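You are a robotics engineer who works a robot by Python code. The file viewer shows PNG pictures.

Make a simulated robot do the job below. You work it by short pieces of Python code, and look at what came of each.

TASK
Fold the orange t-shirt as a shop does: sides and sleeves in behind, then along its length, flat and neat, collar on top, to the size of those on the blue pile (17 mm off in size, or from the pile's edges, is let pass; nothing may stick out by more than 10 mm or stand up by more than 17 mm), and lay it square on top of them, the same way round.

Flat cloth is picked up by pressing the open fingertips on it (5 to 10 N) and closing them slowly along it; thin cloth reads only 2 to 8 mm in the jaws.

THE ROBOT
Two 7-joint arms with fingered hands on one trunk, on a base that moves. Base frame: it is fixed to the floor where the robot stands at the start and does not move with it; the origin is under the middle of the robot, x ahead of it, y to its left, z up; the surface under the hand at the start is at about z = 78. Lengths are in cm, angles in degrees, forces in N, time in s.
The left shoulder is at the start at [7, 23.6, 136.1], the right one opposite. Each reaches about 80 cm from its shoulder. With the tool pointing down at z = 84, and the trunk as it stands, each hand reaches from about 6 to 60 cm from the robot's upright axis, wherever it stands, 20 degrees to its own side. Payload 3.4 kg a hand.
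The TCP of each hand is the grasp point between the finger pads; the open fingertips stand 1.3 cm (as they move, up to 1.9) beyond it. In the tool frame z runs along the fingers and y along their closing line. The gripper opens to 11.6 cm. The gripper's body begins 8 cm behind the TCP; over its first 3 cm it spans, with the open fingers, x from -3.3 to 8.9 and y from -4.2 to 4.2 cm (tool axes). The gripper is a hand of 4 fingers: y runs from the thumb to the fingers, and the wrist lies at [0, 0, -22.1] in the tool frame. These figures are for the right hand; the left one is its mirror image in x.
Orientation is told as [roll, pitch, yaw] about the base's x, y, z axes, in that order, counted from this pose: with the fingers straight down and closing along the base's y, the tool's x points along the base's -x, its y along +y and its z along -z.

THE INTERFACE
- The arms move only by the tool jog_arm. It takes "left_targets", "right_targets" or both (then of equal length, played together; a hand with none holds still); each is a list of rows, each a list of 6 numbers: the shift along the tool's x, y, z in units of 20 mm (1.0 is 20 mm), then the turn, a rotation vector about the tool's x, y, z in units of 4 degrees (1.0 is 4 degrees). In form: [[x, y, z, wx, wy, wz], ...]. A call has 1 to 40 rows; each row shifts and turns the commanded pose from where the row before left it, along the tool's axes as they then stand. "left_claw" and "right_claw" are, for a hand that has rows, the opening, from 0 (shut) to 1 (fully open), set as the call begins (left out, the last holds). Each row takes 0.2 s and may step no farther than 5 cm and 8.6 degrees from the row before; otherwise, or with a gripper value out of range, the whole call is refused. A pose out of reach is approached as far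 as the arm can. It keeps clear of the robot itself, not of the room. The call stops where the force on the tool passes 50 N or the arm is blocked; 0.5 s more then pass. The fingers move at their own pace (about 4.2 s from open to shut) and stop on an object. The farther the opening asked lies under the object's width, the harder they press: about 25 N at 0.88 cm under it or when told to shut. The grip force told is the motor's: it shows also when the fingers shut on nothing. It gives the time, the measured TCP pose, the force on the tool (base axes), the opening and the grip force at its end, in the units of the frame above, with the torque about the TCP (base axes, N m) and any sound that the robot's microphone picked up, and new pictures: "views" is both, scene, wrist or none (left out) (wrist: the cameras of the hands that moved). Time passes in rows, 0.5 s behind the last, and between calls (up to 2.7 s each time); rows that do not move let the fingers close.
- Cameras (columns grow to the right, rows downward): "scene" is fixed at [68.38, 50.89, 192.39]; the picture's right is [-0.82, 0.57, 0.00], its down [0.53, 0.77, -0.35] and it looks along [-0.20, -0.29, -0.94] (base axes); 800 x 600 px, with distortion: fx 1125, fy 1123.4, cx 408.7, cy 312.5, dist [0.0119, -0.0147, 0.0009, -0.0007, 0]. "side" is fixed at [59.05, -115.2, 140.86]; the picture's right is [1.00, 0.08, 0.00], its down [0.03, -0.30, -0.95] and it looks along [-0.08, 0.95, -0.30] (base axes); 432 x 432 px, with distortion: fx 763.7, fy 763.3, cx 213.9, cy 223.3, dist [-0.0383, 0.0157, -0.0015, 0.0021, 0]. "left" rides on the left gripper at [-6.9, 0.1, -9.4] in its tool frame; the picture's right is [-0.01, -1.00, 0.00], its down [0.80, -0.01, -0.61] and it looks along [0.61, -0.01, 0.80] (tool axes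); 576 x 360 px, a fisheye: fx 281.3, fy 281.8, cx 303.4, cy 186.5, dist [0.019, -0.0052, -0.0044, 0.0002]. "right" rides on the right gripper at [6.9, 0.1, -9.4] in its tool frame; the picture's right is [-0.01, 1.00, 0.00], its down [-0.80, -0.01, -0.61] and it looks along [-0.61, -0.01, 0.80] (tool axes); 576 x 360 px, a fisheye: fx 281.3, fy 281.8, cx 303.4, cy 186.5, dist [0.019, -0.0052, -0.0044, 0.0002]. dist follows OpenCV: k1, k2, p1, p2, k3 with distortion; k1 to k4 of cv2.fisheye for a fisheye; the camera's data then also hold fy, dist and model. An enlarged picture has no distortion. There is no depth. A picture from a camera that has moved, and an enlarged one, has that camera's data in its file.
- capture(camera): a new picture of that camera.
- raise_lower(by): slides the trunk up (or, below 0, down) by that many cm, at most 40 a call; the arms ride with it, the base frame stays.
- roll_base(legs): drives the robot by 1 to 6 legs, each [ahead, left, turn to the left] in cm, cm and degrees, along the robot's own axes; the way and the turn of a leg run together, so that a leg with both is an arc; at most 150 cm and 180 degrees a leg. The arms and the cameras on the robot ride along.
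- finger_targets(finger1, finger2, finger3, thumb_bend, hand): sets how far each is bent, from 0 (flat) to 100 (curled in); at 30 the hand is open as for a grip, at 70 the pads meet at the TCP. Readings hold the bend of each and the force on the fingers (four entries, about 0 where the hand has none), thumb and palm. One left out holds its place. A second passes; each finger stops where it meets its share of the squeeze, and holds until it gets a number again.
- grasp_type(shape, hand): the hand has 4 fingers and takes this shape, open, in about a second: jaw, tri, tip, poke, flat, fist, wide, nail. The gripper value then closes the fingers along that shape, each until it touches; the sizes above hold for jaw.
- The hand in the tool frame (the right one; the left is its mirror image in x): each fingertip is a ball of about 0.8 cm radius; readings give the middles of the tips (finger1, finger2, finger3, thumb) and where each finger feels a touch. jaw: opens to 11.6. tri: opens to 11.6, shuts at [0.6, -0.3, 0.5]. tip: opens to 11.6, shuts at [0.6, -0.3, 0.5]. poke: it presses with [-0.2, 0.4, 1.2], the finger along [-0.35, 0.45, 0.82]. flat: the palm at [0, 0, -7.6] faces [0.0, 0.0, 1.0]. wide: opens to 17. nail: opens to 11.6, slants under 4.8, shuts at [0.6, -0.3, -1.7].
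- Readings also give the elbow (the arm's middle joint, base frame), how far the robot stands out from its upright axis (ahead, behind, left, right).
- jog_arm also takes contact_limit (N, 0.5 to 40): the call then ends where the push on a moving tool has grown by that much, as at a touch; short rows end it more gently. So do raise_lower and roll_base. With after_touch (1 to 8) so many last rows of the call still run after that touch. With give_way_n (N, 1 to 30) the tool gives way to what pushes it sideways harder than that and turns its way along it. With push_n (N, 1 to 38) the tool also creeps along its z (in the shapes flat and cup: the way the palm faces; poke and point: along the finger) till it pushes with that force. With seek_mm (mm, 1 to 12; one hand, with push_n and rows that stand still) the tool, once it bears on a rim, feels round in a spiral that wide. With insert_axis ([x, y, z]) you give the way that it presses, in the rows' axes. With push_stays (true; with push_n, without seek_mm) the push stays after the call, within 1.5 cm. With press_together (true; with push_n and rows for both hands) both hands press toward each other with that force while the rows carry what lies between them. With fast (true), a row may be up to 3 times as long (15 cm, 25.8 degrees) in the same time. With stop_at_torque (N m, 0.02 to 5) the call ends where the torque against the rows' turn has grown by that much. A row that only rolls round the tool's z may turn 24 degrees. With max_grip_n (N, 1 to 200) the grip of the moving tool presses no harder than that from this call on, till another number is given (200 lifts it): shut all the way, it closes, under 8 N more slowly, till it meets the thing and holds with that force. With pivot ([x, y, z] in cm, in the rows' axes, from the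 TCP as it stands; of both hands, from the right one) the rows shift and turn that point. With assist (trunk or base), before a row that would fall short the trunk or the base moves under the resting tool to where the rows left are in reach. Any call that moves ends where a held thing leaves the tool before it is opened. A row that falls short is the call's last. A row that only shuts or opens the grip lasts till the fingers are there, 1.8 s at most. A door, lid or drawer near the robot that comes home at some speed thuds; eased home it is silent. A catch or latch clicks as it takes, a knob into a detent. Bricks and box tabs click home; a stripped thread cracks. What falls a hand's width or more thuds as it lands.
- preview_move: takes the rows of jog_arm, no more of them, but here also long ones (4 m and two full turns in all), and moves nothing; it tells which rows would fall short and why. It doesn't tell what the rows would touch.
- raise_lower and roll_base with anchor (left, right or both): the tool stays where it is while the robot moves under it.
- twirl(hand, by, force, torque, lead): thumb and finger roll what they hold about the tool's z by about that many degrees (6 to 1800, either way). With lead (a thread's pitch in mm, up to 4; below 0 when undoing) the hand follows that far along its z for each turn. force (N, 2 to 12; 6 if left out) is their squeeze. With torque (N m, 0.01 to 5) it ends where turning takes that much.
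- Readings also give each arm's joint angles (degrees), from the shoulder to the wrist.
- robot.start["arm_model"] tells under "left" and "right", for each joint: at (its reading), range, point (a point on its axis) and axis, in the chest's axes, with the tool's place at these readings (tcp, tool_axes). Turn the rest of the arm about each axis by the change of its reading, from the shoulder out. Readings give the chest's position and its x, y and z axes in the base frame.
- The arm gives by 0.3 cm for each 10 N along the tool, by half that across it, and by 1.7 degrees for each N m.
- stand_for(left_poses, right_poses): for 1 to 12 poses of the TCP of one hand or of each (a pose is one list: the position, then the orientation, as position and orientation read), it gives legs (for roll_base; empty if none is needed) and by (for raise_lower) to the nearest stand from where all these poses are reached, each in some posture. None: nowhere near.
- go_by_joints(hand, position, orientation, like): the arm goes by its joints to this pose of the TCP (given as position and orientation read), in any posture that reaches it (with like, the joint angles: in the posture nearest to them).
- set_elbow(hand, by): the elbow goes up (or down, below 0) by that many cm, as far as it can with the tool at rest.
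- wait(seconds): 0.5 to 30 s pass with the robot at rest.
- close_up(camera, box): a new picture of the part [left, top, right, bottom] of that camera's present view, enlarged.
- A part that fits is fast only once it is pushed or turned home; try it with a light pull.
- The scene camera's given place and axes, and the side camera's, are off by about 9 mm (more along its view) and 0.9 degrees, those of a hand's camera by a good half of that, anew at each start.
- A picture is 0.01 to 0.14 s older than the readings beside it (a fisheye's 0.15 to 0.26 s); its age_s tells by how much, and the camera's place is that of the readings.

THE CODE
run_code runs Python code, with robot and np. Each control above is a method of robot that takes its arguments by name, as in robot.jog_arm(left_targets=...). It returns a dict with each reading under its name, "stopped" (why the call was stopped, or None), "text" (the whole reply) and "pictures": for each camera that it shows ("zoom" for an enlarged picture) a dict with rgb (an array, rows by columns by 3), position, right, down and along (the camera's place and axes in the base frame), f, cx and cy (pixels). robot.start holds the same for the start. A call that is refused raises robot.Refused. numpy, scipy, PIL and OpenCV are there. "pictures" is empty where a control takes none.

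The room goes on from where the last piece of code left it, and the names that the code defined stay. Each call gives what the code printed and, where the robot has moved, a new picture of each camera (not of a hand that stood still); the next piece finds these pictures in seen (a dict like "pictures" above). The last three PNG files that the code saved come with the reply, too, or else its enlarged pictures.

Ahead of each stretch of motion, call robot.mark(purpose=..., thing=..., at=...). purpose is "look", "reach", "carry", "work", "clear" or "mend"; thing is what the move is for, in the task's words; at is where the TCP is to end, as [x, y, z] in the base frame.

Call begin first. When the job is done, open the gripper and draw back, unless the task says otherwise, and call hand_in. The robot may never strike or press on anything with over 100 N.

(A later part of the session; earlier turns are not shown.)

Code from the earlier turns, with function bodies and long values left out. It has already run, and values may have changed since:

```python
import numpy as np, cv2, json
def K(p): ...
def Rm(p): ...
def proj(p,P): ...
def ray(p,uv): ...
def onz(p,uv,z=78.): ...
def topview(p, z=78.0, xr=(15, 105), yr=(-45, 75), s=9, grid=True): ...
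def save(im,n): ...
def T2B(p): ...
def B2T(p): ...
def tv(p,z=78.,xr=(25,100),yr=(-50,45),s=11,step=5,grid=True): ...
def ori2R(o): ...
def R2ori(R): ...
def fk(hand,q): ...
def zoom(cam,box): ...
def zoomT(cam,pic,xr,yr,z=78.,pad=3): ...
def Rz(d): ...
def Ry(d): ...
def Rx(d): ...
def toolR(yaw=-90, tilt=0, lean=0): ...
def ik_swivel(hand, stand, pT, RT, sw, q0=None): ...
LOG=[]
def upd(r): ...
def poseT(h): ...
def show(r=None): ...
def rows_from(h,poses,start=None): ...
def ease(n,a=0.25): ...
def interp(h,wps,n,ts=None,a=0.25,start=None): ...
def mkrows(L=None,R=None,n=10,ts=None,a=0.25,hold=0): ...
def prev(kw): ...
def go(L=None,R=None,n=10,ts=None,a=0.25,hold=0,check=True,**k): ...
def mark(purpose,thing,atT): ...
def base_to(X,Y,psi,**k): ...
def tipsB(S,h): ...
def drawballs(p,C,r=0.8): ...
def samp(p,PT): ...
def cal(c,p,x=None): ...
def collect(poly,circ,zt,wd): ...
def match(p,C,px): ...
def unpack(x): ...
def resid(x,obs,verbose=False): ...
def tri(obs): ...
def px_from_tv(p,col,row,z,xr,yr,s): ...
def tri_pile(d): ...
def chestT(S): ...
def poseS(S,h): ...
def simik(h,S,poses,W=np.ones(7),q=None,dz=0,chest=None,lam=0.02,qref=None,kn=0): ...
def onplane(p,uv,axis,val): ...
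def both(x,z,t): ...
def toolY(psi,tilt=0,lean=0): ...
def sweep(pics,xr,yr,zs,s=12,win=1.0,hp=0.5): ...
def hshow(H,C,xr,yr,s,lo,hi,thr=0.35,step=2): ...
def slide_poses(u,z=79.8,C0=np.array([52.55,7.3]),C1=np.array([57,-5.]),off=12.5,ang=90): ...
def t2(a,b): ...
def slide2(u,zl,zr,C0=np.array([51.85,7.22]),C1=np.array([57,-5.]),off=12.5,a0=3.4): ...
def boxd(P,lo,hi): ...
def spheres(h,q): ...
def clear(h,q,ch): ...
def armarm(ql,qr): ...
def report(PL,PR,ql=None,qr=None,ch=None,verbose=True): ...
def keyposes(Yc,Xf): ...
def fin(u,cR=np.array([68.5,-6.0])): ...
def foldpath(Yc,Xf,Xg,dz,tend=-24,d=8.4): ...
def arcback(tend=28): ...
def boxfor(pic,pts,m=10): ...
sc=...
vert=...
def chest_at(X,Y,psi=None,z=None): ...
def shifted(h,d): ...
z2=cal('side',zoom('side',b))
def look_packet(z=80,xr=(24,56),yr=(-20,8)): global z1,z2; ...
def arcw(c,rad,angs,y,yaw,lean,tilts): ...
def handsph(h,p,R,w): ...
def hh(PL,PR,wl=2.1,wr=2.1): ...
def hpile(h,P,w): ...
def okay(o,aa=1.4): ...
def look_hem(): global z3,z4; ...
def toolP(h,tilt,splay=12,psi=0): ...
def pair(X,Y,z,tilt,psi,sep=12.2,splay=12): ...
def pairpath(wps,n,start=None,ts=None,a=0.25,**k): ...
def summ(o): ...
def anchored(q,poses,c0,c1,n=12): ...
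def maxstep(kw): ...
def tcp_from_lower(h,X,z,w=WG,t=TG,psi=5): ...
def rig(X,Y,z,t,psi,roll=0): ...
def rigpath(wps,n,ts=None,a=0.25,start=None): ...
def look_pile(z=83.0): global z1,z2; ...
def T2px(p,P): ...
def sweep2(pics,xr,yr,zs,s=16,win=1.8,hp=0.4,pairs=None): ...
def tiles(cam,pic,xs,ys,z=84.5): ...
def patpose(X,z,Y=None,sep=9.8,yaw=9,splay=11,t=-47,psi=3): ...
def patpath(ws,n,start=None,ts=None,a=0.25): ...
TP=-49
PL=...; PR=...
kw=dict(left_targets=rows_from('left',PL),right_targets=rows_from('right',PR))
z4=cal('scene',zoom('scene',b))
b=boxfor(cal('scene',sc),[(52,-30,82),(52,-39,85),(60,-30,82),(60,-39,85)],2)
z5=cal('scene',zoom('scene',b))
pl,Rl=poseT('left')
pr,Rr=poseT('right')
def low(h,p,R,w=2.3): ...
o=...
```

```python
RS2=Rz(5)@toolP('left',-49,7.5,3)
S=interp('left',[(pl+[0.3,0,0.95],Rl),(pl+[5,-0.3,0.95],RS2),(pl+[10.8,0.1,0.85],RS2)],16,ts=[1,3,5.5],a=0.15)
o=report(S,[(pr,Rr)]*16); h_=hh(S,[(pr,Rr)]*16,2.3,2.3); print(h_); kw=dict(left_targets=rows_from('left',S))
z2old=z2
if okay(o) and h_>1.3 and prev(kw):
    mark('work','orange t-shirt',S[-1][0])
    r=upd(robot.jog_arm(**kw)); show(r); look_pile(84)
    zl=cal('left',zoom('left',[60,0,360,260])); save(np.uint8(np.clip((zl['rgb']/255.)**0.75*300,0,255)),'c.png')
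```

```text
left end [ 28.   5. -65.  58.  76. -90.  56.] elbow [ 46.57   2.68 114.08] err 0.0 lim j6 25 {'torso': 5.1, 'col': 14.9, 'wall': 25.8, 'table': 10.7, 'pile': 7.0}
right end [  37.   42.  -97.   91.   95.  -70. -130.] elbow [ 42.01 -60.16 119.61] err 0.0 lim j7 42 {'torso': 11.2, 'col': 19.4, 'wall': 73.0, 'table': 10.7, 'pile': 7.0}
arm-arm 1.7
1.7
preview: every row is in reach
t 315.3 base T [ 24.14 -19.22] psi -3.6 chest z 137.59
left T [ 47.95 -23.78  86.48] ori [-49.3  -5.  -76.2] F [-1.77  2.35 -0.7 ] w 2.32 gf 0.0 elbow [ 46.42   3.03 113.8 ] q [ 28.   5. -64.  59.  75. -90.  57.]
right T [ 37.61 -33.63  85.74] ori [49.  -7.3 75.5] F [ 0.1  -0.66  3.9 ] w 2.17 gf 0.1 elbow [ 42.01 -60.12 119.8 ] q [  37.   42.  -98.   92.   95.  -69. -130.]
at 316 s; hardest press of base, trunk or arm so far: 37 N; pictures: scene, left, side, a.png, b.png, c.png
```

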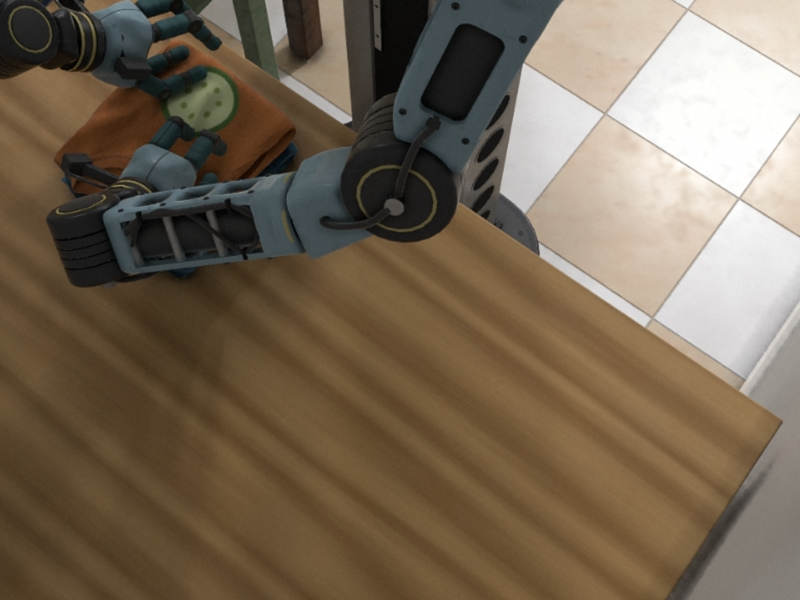

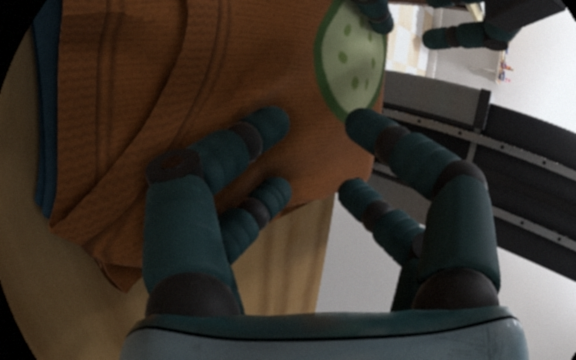

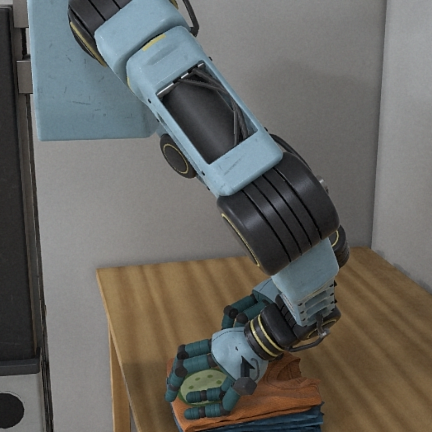

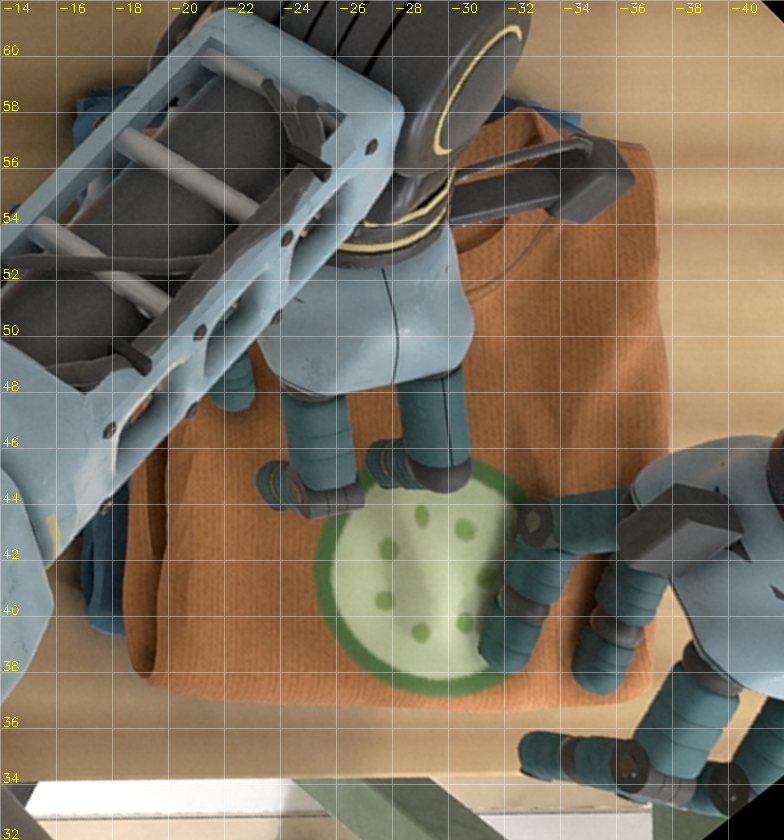

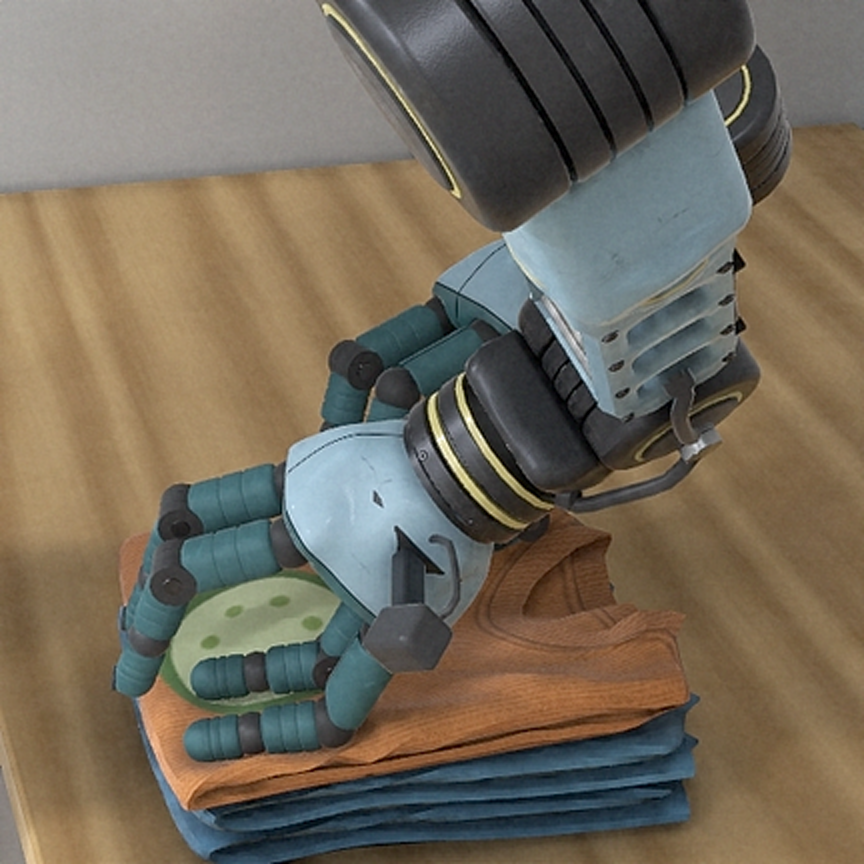

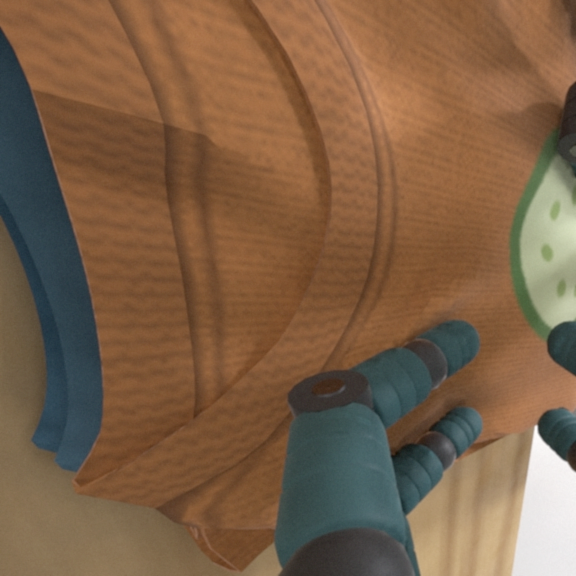

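```python
print('L tip',tri([(zl,(75,486)),(z2,(610/2,535/2))]))
for z in(82.7,83.1,83.5): print('hem corner',z,onplane(zl,(242,570),2,z)[0], 'old',onplane(z4,(466,400),2,z)[0])
for z in(83.6,84.0,84.4): print('sh',z,[np.round(onplane(zl,p,2,z)[0,:2],2) for p in[(160,510),(200,527),(275,531)]],'old',[np.round(onplane(z4,p,2,z)[0,:2],2) for p in[(345,297),(408,263),(508,287),(528,275)]])
```

```text
L tip (array([ 58.42, -23.33,  83.92]), [0.08, 0.08])
hem corner 82.7 [ 56.17 -18.19  82.7 ] old [ 56.73 -18.98  82.7 ]
hem corner 83.1 [ 56.21 -18.56  83.1 ] old [ 56.82 -18.81  83.1 ]
hem corner 83.5 [ 56.25 -18.92  83.5 ] old [ 56.91 -18.64  83.5 ]
sh 83.6 [array([ 57.38, -21.95]), array([ 56.82, -21.06]), array([ 55.24, -19.89])] old [array([ 56.74, -21.96]), array([ 55.43, -21.48]), array([ 54.6 , -19.57]), array([ 54.16, -19.44])]
sh 84.0 [array([ 57.38, -22.2 ]), array([ 56.83, -21.34]), array([ 55.32, -20.23])] old [array([ 56.83, -21.77]), array([ 55.52, -21.29]), array([ 54.69, -19.4 ]), array([ 54.26, -19.26])]
sh 84.4 [array([ 57.37, -22.44]), array([ 56.85, -21.62]), array([ 55.4 , -20.56])] old [array([ 56.92, -21.59]), array([ 55.61, -21.11]), array([ 54.79, -19.22]), array([ 54.35, -19.08])]
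at 316 s; hardest press of base, trunk or arm so far: 37 N; pictures: none, as the robot has not moved
```

```python
def lp(X,z,dy=0,yaw=6,sp=8): 
    return (np.array([X,-23.85+(X-40)*0.03+dy,z]),Rz(yaw)@toolP('left',-49,sp,3))
def rp(X,z,dy=0,yaw=-7,sp=9):
    return (np.array([X,-33.7+(X-40)*0.055+dy,z]),Rz(yaw)@toolP('right',-49,sp,3))
pl,Rl=poseT('left'); pr,Rr=poseT('right')
# step 1: right lifts and moves on, left stays
B=interp('right',[(pr+[0.3,0,2.3],Rr),(rp(42.0,88.2)),rp(43.2,87.4)],8,ts=[1,2,2.8])
print(hh([(pl,Rl)]*8,B,2.3,2.3))
A2=interp('left',[lp(46.5,88.6),lp(43,88.5),lp(42.3,87.6)],8,start=(pl+[0,0,1.2],Rl)); B2=interp('right',[rp(44,88.5),rp(47.8,88.5),rp(48.5,87.6)],8,start=rp(43.2,87.8))
A3=interp('left',[lp(43.5,88.6),lp(51.3,88.5),lp(52.0,87.4)],9,start=lp(42.3,87.8)); B3=interp('right',[rp(49,88.6),rp(52.2,88.6),rp(52.6,87.4)],9,start=rp(48.5,87.8))
print([hh([a],[b],2.3,2.3) for a,b in zip(A2,B2)],[hh([a],[b],2.3,2.3) for a,b in zip(A3,B3)])
o=report([(pl,Rl)]*8+A2+A3+[lp(52,85.2)],B+B2+B3+[rp(52.6,85.2)])
print(low('left',*lp(52,85.5)),low('right',*rp(52.6,85.5)),low('right',*rp(48.5,85.5)),sep='\n')
```

```text
2.5
[2.0, 1.4, 0.6, 0.6, 1.5, 1.4, 1.2, 1.2] [1.2, 1.4, 1.4, 1.6, 1.3, 0.8, 0.4, 0.3, 0.3]
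left end [ 34.  -2. -63.  39.  76. -89.  46.] elbow [ 48.56  -0.67 115.77] err 0.0 lim j2 21 {'torso': 4.1, 'col': 15.3, 'wall': 28.6, 'table': 10.1, 'pile': 6.5}
right end [  47.   18.  -93.   49.  103.  -88. -148.] elbow [ 48.87 -50.03 118.95] err 0.0 lim j7 24 {'torso': 7.7, 'col': 18.4, 'wall': 71.6, 'table': 10.1, 'pile': 6.6}
arm-arm 0.3
[((np.float64(52.4), np.float64(-21.6)), 82.73), ((np.float64(55.0), np.float64(-20.9)), 82.9), ((np.float64(57.5), np.float64(-20.2)), 82.91), ((np.float64(53.4), np.float64(-25.2)), 83.08), ((np.float64(56.0), np.float64(-24.5)), 83.24), ((np.float64(58.5), np.float64(-23.8)), 83.26)]
[((np.float64(53.2), np.float64(-34.8)), 82.71), ((np.float64(55.8), np.float64(-35.4)), 82.87), ((np.float64(58.4), np.float64(-35.9)), 82.88), ((np.float64(53.9), np.float64(-31.1)), 83.1), ((np.float64(56.5), np.float64(-31.7)), 83.26), ((np.float64(59.1), np.float64(-32.2)), 83.27)]
[((np.float64(49.1), np.float64(-35.1)), 82.71), ((np.float64(51.7), np.float64(-35.6)), 82.87), ((np.float64(54.3), np.float64(-36.1)), 82.88), ((np.float64(49.8), np.float64(-31.4)), 83.1), ((np.float64(52.4), np.float64(-31.9)), 83.26), ((np.float64(55.0), np.float64(-32.4)), 83.27)]
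at 316 s; hardest press of base, trunk or arm so far: 37 N; pictures: none, as the robot has not moved
```

```python
def lp(X,z,dy=0,yaw=9,sp=10): 
    return (np.array([X,-23.85+(X-40)*0.03+dy,z]),Rz(yaw)@toolP('left',-49,sp,3))
def rp(X,z,dy=0,yaw=-9,sp=11):
    return (np.array([X,-33.7+(X-40)*0.04+dy,z]),Rz(yaw)@toolP('right',-49,sp,3))
def move2(A,B,hmin=1.2):
    o=report(A,B,verbose=False); h_=hh(A,B,2.3,2.3); kw=dict(left_targets=rows_from('left',A),right_targets=rows_from('right',B)); print(h_,summ(o))
    assert okay(o,1.2) and h_>=hmin
    return upd(robot.jog_arm(**kw))
def press(zt=85.3,lim=5):
    rows={}
    for h in('left','right'):
        d=zt-poseT(h)[0][2]; rows[h+'_targets']=vert(h,[d/6]*6+[1.2,1.2])
    r=upd(robot.jog_arm(**rows,contact_limit=lim,after_touch=2)); print(r['stopped'],[np.round(poseT(h)[0],2) for h in('left','right')]); return r
A2=interp('left',[lp(46.5,88.7),lp(43,88.5),lp(42.3,87.4)],8,start=(pl+[0,0,1.2],Rl)); B2=interp('right',[rp(44,88.6),rp(47.6,88.5),rp(48.3,87.4)],8,start=rp(43.2,87.8))
A3=interp('left',[lp(43.5,88.6),lp(50.3,88.5),lp(51.0,87.3)],9,start=lp(42.3,87.8)); B3=interp('right',[rp(48.8,88.6),rp(51.3,88.6),rp(51.7,87.3)],9,start=rp(48.3,87.8))
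print([hh([a],[b],2.3,2.3) for a,b in zip(A2,B2)],[hh([a],[b],2.3,2.3) for a,b in zip(A3,B3)])
if min(hh(A2,B2,2.3,2.3),hh(A3,B3,2.3,2.3))>=1.2:
    mark('work','orange t-shirt',lp(51,85.6)[0])
    B=interp('right',[(pr+[0.3,0,2.3],Rr),(rp(42.0,88.3)),rp(43.2,87.0)],8,ts=[1,2,2.8])
    r=upd(robot.jog_arm(right_targets=rows_from('right',B)))
    press()
    move2(interp('left',[lp(46.5,88.7),lp(43,88.5),lp(42.3,87.4)],8),interp('right',[rp(44,88.6),rp(47.6,88.5),rp(48.3,87.4)],8))
    press(); show(); look_pile(84)
```

```text
[2.7, 2.6, 2.3, 2.1, 2.8, 2.8, 2.6, 2.5] [2.6, 2.8, 2.9, 3.0, 2.6, 2.3, 2.1, 2.0, 2.0]
None [array([ 48.01, -23.73,  86.71]), array([ 43.16, -33.6 ,  86.66])]
2.1 ({'l': {'err': 0.0, 'torso': 5.4, 'col': 15.3, 'wall': 27.2, 'pile': 8.3, 'lim': 'j6 25'}, 'r': {'err': 0.0, 'torso': 9.8, 'col': 19.3, 'wall': 72.7, 'pile': 8.2, 'lim': 'j6 32'}}, np.float64(2.1))
None [array([ 42.25, -23.77,  86.93]), array([ 48.27, -33.31,  86.87])]
t 326.6 base T [ 24.14 -19.22] psi -3.6 chest z 137.59
left T [ 42.25 -23.77  86.93] ori [-49.5  -6.1 -70.6] F [-1.2   2.17 -1.4 ] w 2.41 gf 0.1 elbow [ 42.13   7.34 111.99] q [ 17.  14. -64.  78.  72. -84.  66.]
right T [ 48.27 -33.31  86.87] ori [49.8 -7.2 75.9] F [-0.18 -0.89 -1.1 ] w 2.35 gf 0.1 elbow [ 46.03 -55.73 119.3 ] q [  42.   31.  -89.   72.  100.  -83. -138.]
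at 327 s; hardest press of base, trunk or arm so far: 37 N; pictures: scene, right, left, side, a.png, b.png
```

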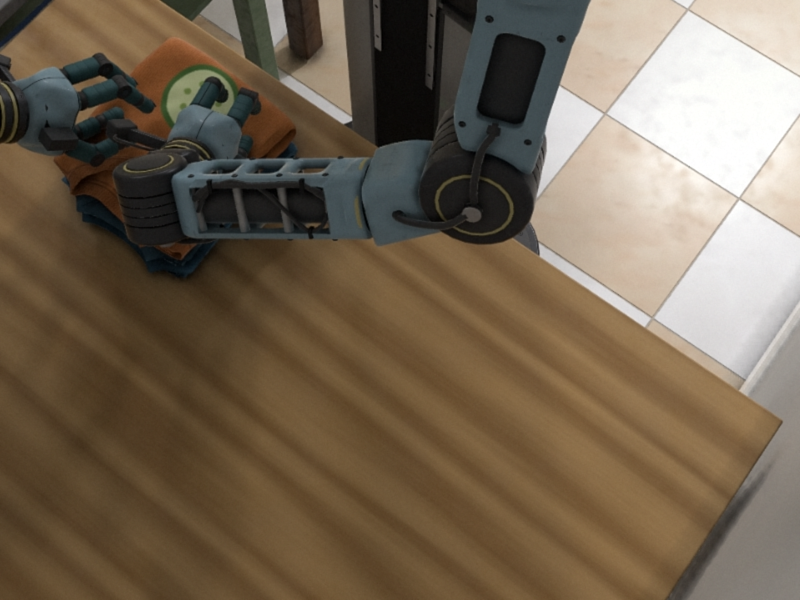

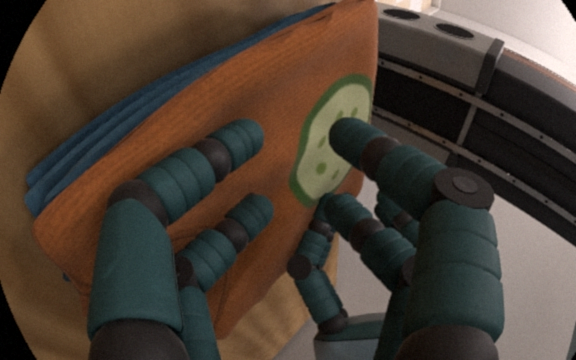

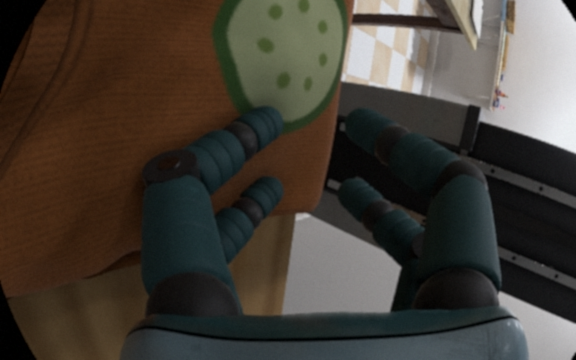

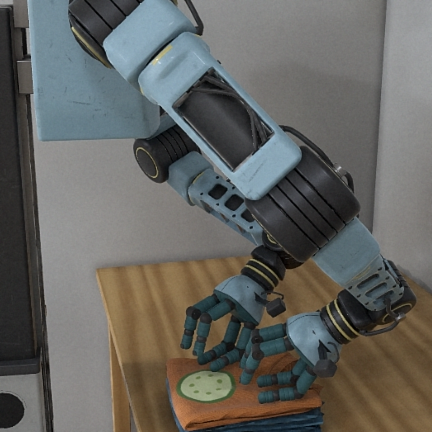

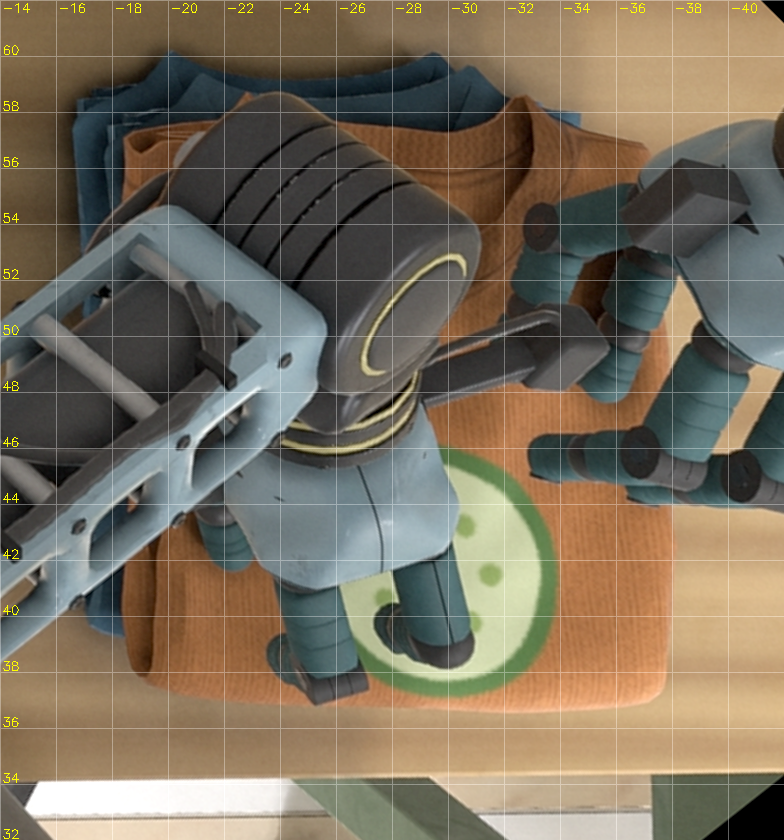

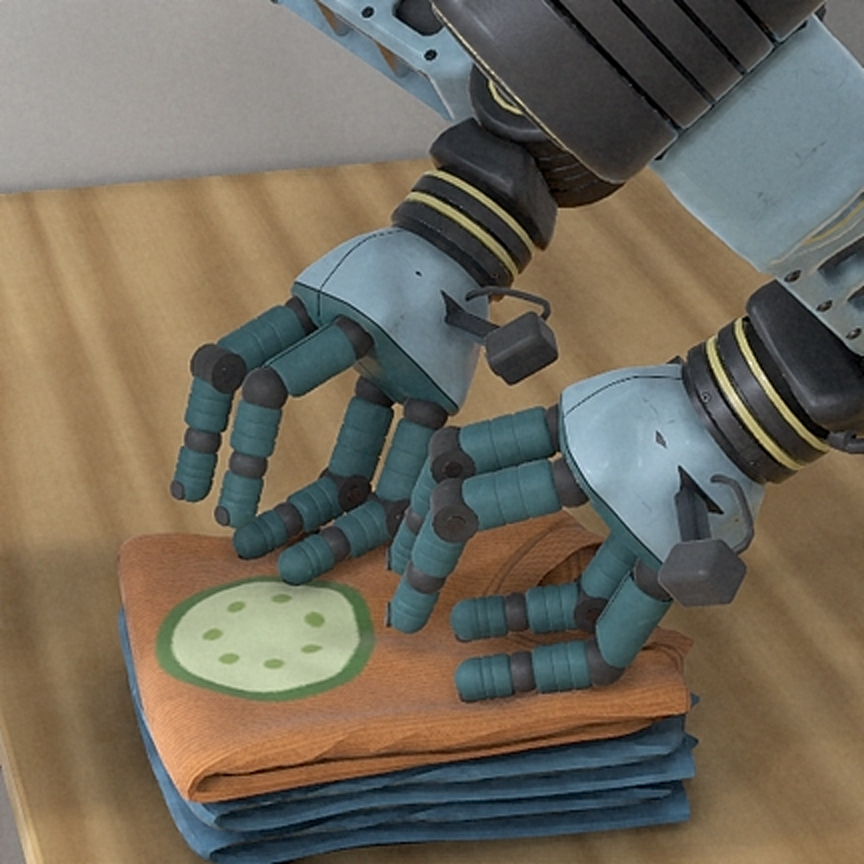

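```python
for r_ in LOG[-5:]:
    print(r_['time_s'],r_['stopped'],np.round(B2T(r_['left_position']),2),np.round(B2T(r_['right_position']),2),r_['left_force'],r_['right_force'])
t=LOG[-1]['text']; print([l for l in t.split('\n') if not l.startswith(('left_','right_'))])
c=robot.capture(camera='right'); print([k for k in c if k!='pictures'][:12]); print(B2T(c['pictures']['right']['position']),B2T(seen['right']['position']))
```

```text
315.3 None [ 47.95 -23.78  86.48] [ 37.61 -33.63  85.74] [-2.4, 1.7, -0.7] [0.3, -0.6, 3.9]
318.2 None [ 47.97 -23.78  86.47] [ 43.12 -33.6   86.86] [-2.5, 2.0, -0.6] [-0.9, -0.8, -1.3]
321.2 None [ 48.01 -23.73  86.71] [ 43.16 -33.6   86.66] [-1.9, 2.0, -1.4] [-0.1, -1.2, -1.0]
323.6 None [ 42.28 -23.8   87.44] [ 48.32 -33.31  87.42] [-2.6, 2.1, -0.8] [-0.4, -0.5, -0.8]
326.6 None [ 42.25 -23.77  86.93] [ 48.27 -33.31  86.87] [-1.8, 1.7, -1.4] [0.1, -0.9, -1.1]
['time_s: 326.6', "left joints allow a turn about the tool's z of: [240.0, -110.0]", "right joints allow a turn about the tool's z of: [310.0, -30.0]", 'a touch in row 7; it went on from row 8', 'trunk travel left (down, up): [-88.3, 5.7]', 'robot x, y, heading: [28.84, -10.97, 14.1]', 'stands out: [47.0, 26.0, 35.0, 42.0]', 'chest position: [29.22, -10.86, 137.59]', 'chest axes: [[0.9688, 0.248, -0.002], [-0.248, 0.9688, 0.0005], [0.0021, 0.0, 1.0]]', 'hardest press of base, trunk or arm so far: 37 N', 'stops so far: 2']
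['stopped', 'text', 'taken']
[ 53.32 -42.49  92.14] [ 53.32 -42.49  92.14]
at 327 s; hardest press of base, trunk or arm so far: 37 N; pictures: none, as the robot has not moved
```

```python
pl,Rl=poseT('left'); pr,Rr=poseT('right')
A=interp('left',[(pl+[0,0.3,2.6],Rl),([43,-13,91.5],toolP('left',-30,8,0)),([45,3,91.5],toolP('left',-8,4,-3))],14,ts=[1,2.4,4])
B=interp('right',[(pr+[0.2,0,1.7],Rr),rp(51.3,88.7),rp(51.7,87.3)],14,ts=[1,2.4,4])
o=report(A,B); h_=hh(A,B,2.3,2.3); kw=dict(left_targets=rows_from('left',A),right_targets=rows_from('right',B)); print(h_,maxstep(kw))
if okay(o) and h_>1.2 and prev(kw):
    mark('work','orange t-shirt',rp(51.7,85.6)[0])
    r=upd(robot.jog_arm(**kw)); show(r)
    r=upd(robot.jog_arm(right_targets=vert('right',[-0.4]*5+[0,1.5,1.7]),contact_limit=5,after_touch=2)); show(r); print([l for l in r['text'].split('\n') if 'touch' in l])
    look_pile(84)
    b=boxfor(cal('scene',sc),[(52,-17,82),(52,-25,85),(60,-17,82),(60,-25,85)],2); z4=cal('scene',zoom('scene',b)); save(np.uint8(np.clip((z4['rgb']/255.)**0.75*300,0,255)),'c.png')
```

```text
left end [  8.  73. -64. 132.  46. -67.  62.] elbow [ 36.79  28.95 127.41] err 0.0 lim j4 12 {'torso': 6.6, 'col': 15.2, 'wall': 6.0, 'table': 12.0, 'pile': 8.3}
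right end [  45.   26.  -88.   62.  102.  -87. -141.] elbow [ 47.61 -53.74 119.37] err 0.0 lim j6 28 {'torso': 8.9, 'col': 19.0, 'wall': 72.5, 'table': 11.8, 'pile': 8.1}
arm-arm 3.8
2.4 [(3.9, 6.3), (1.0, 0.1)]
preview: every row is in reach
t 330.8 base T [ 24.14 -19.22] psi -3.6 chest z 137.59
left T [44.95  3.05 91.37] ori [ -8.1  -4.2 -92.3] F [-0.06 -0.19 -0.6 ] w 2.44 gf 0.0 elbow [ 36.6   29.15 127.2 ] q [  7.  72. -63. 132.  45. -67.  62.]
right T [ 51.7  -33.13  87.33] ori [49.4 -6.9 75.9] F [-0.62 -0.64 -1.1 ] w 2.26 gf 0.1 elbow [ 47.5  -53.79 119.4 ] q [  45.   26.  -87.   64.  101.  -87. -141.]
t 334.1 base T [ 24.14 -19.22] psi -3.6 chest z 137.57
left T [44.95  3.04 91.37] ori [ -8.1  -4.2 -92.3] F [-0.42  0.34 -0.5 ] w 2.44 gf 0.1 elbow [ 36.6   29.15 127.2 ] q [  7.  72. -63. 132.  45. -67.  62.]
right T [ 51.69 -33.11  88.51] ori [49.4 -6.9 75.9] F [-0.37 -0.83 -0.9 ] w 2.23 gf 0.1 elbow [ 47.54 -54.64 119.9 ] q [  46.   28.  -88.   67.  102.  -87. -139.]
[]
at 334 s; hardest press of base, trunk or arm so far: 37 N; pictures: scene, right, left, side, a.png, b.png, c.png
```

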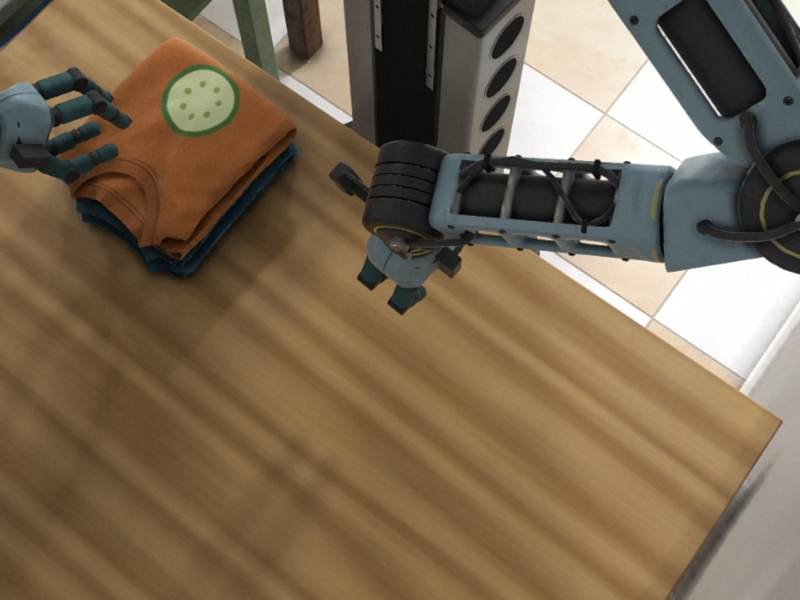

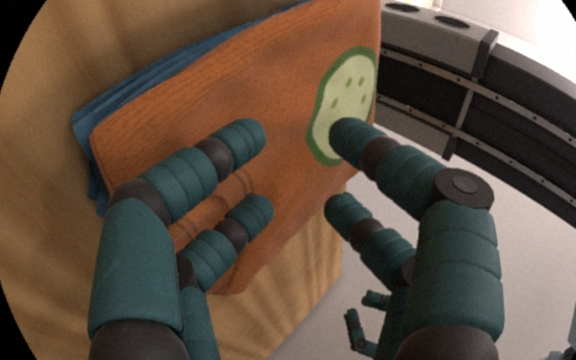

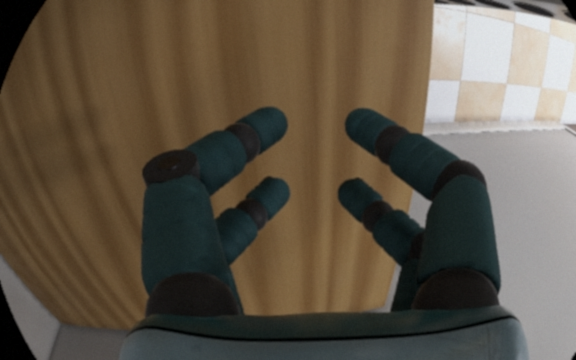

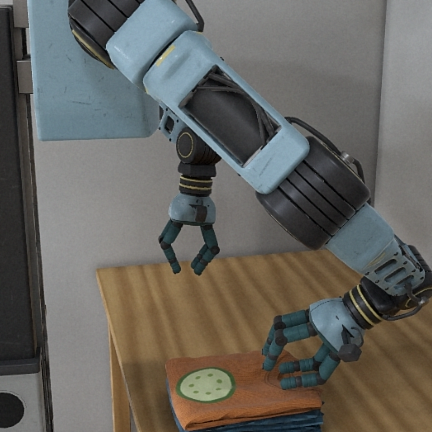

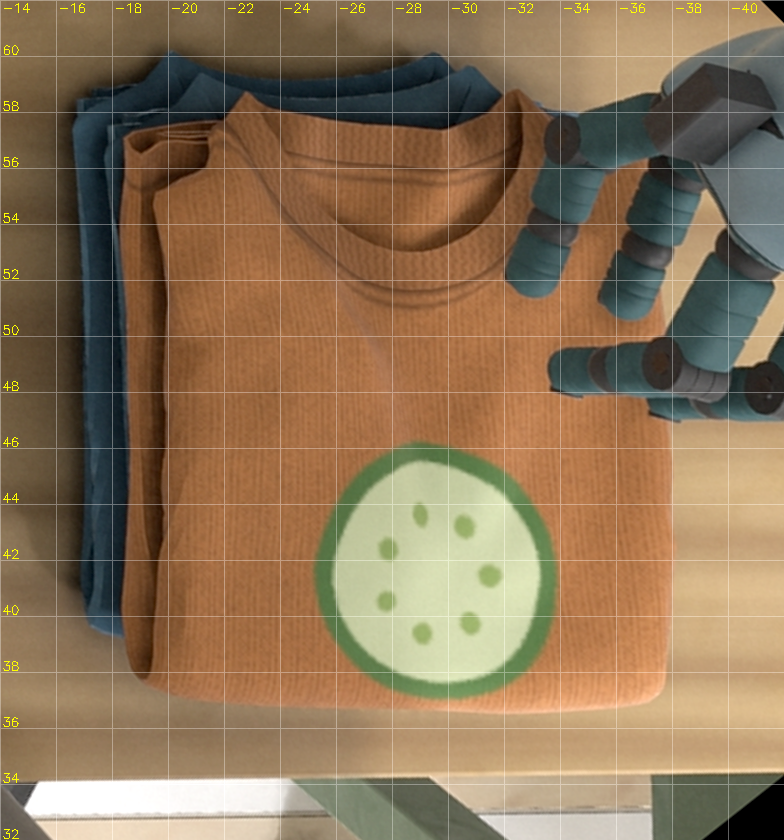

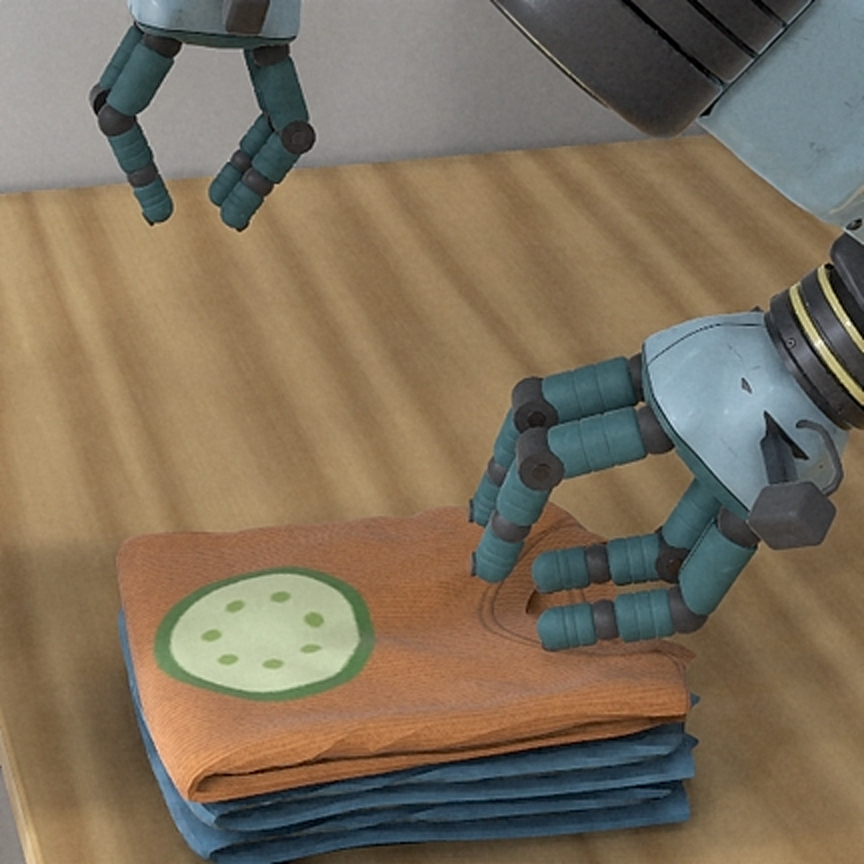

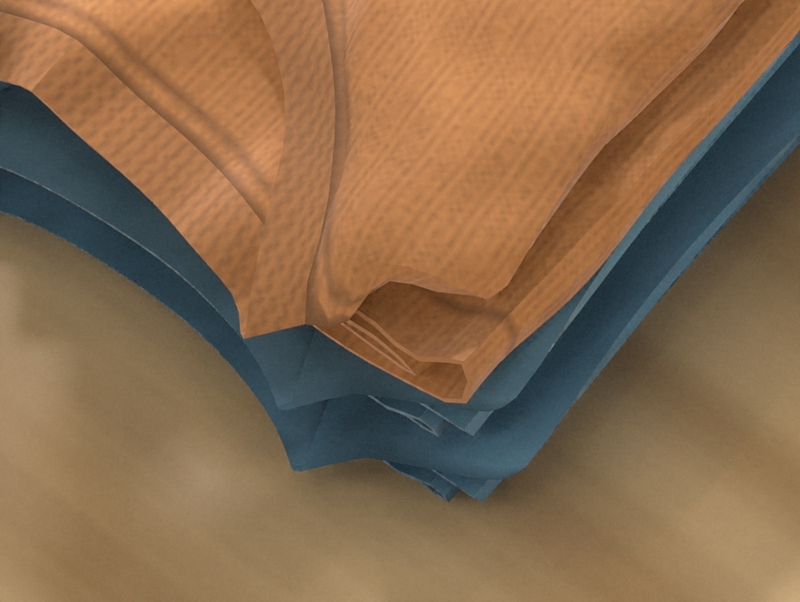

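```python
pr,Rr=poseT('right'); pl,Rl=poseT('left')
RN=Rz(-4)@toolP('right',-49,0,3); pn=np.array([47.9,-23.3,86.0])
print(low('right',pn,RN))
B=interp('right',[([49.5,-28,89.2],Rz(-6)@toolP('right',-49,5,3)),(pn+[0,-0.3,2.6],RN),(pn+[0,0,0.1],RN)],11,ts=[1,2,3.3])
o=report([(pl,Rl)]*12,B+[(pn+[1,0.8,0],RN)]); kw=dict(right_targets=rows_from('right',B))
if okay(o) and o['right']['lim'].min()>5 and prev(kw):
    mark('work','orange t-shirt',pn+[1,0.8,0])
    r=upd(robot.jog_arm(**kw)); show(r)
    def look_corner():
        global z4
        look_pile(84)
        b=boxfor(cal('scene',sc),[(52,-17,82),(52,-25,85),(60,-17,82),(60,-25,85)],2); z4=cal('scene',zoom('scene',b)); save(np.uint8(np.clip((z4['rgb']/255.)**0.75*300,0,255)),'c.png')
    look_corner()
```

```text
[((np.float64(48.8), np.float64(-21.4)), 83.4), ((np.float64(48.8), np.float64(-25.2)), 83.4), ((np.float64(51.5), np.float64(-21.5)), 83.58), ((np.float64(51.4), np.float64(-25.3)), 83.58), ((np.float64(54.1), np.float64(-21.5)), 83.61), ((np.float64(54.1), np.float64(-25.3)), 83.61)]
left end [  7.  72. -63. 132.  46. -67.  62.] elbow [ 36.59  29.06 127.17] err 0.0 lim j4 12 {'torso': 12.8, 'col': 19.5, 'wall': 5.9, 'table': 20.0, 'pile': 23.1}
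right end [  45.   -0.  -95.   46.   95.  -91. -136.] elbow [ 49.17 -41.45 118.15] err 0.0 lim j2 23 {'torso': 4.7, 'col': 16.6, 'wall': 58.8, 'table': 11.0, 'pile': 7.3}
arm-arm 16.7
preview: every row is in reach
t 337.6 base T [ 24.14 -19.22] psi -3.6 chest z 137.68
left T [44.94  3.08 91.36] ori [ -8.1  -4.2 -92.3] F [-0.57 -0.13 -0.1 ] w 2.44 gf 0.1 elbow [ 36.69  29.12 127.2 ] q [  7.  72. -63. 132.  45. -67.  62.]
right T [ 47.96 -23.36  86.13] ori [48.9  0.  89. ] F [-0.75 -0.71  0.1 ] w 2.44 gf 0.0 elbow [ 49.04 -43.68 118.  ] q [  45.    5.  -95.   53.   95.  -90. -133.]
at 338 s; hardest press of base, trunk or arm so far: 37 N; pictures: scene, right, side, a.png, b.png, c.png
```

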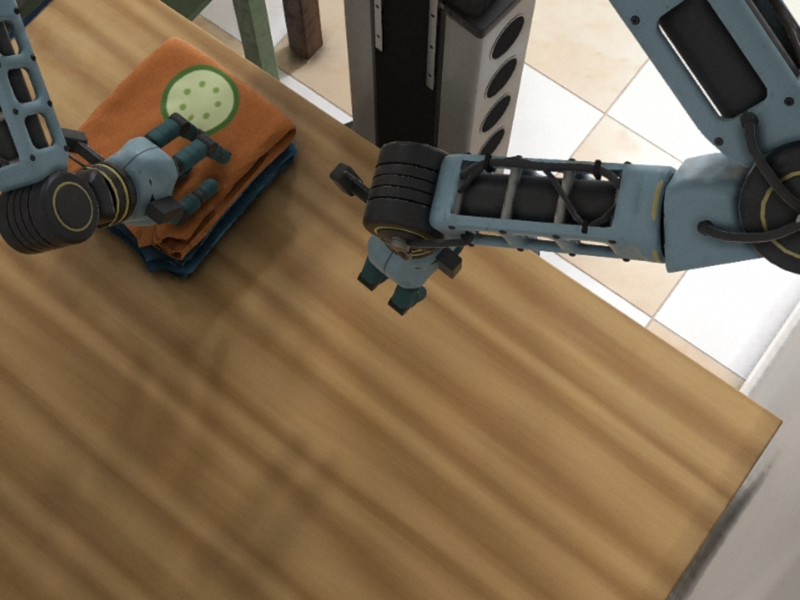

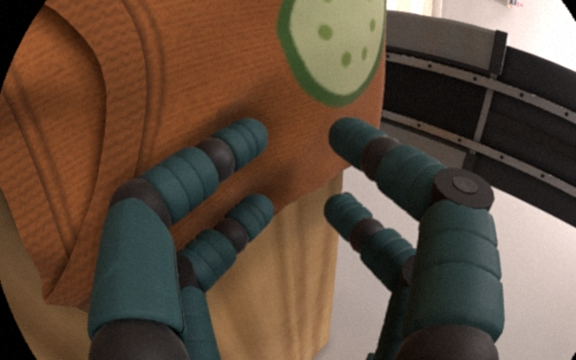

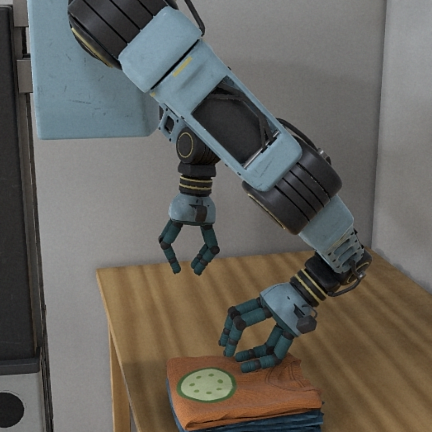

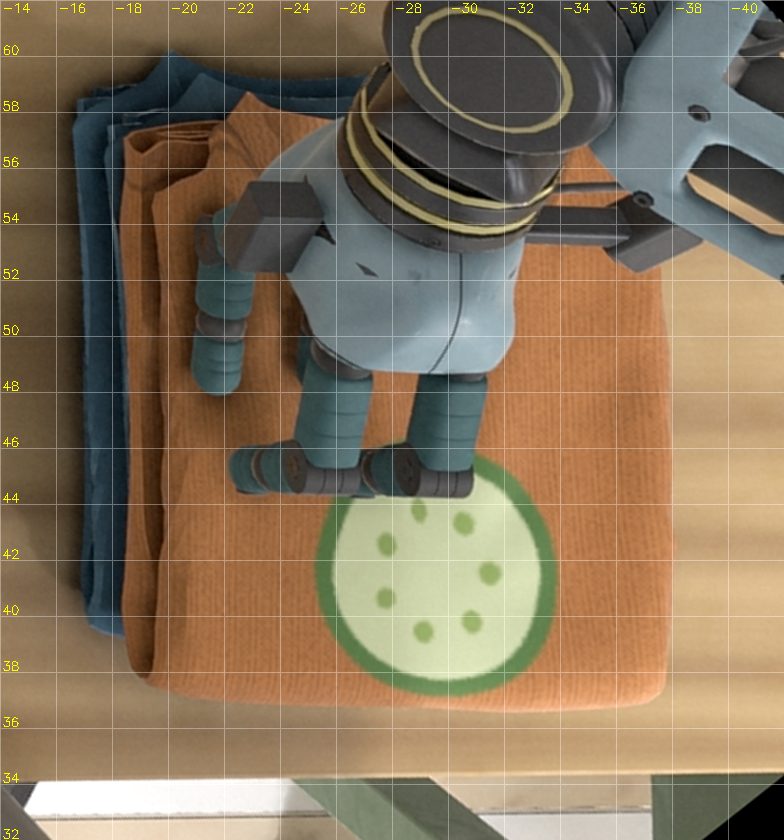

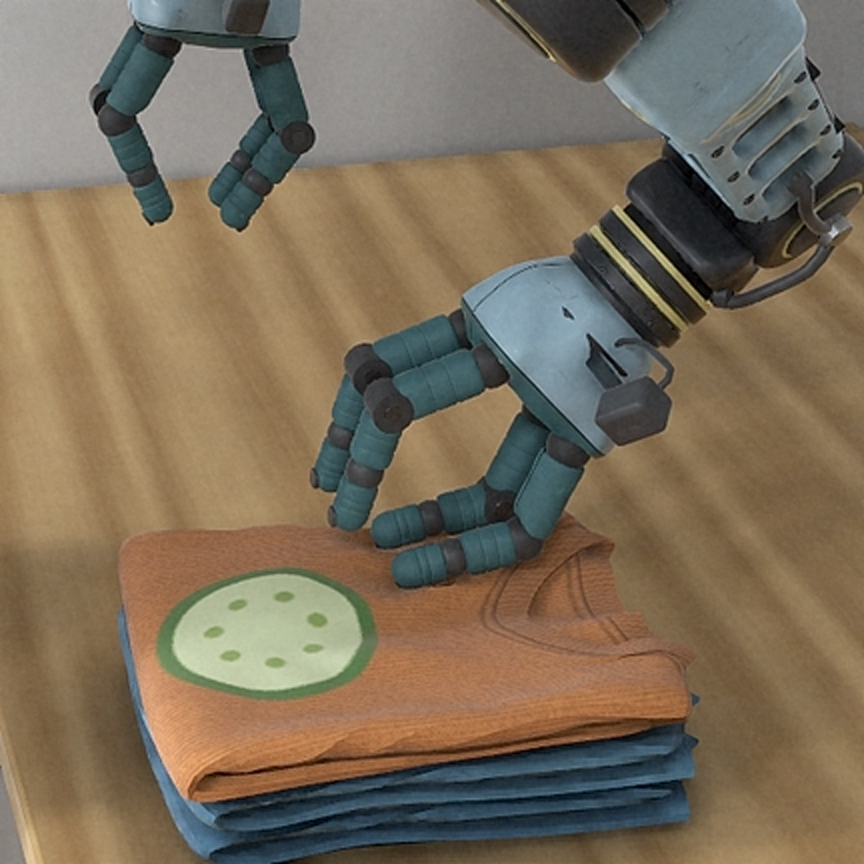

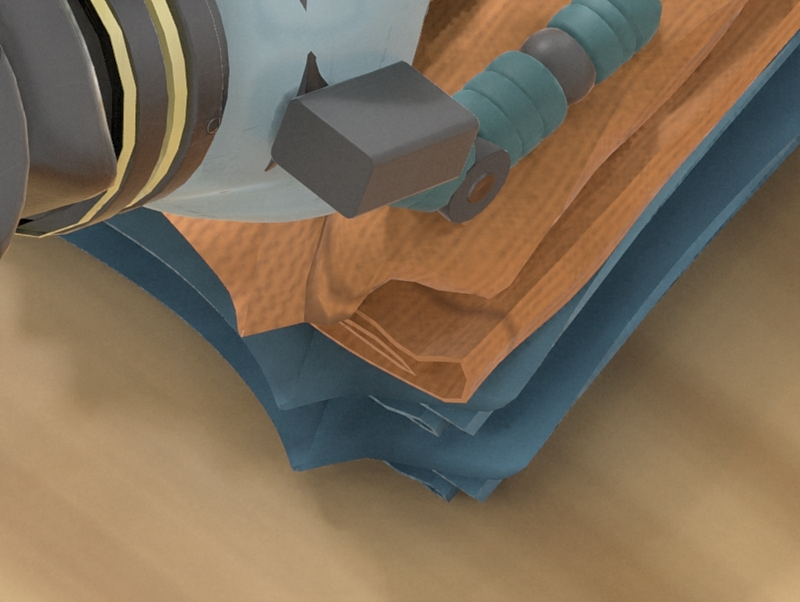

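```python
def slide(h,d,n):
    p,R=poseT(h); e=np.diff(np.r_[0,ease(n,0.25)]); return [[float(v) for v in np.r_[R.T@(np.array(d,float)*k)/2,0,0,0]] for k in e]
r=upd(robot.jog_arm(right_targets=slide('right',[1.0,0.8,-0.1],5))); show(r); look_corner()
```

```text
t 339.0 base T [ 24.14 -19.22] psi -3.6 chest z 137.68
left T [44.94  3.07 91.37] ori [ -8.1  -4.2 -92.3] F [-0.41  0.03 -0.3 ] w 2.44 gf 0.0 elbow [ 36.69  29.12 127.2 ] q [  7.  72. -63. 132.  45. -67.  62.]
right T [ 48.97 -22.59  86.04] ori [49.   0.1 88.9] F [-1.65 -1.89  0.3 ] w 2.23 gf 0.1 elbow [ 49.21 -41.84 118.2 ] q [  45.    1.  -95.   47.   95.  -90. -136.]
at 341 s; hardest press of base, trunk or arm so far: 37 N; pictures: scene, right, side, a.png, b.png, c.png
```

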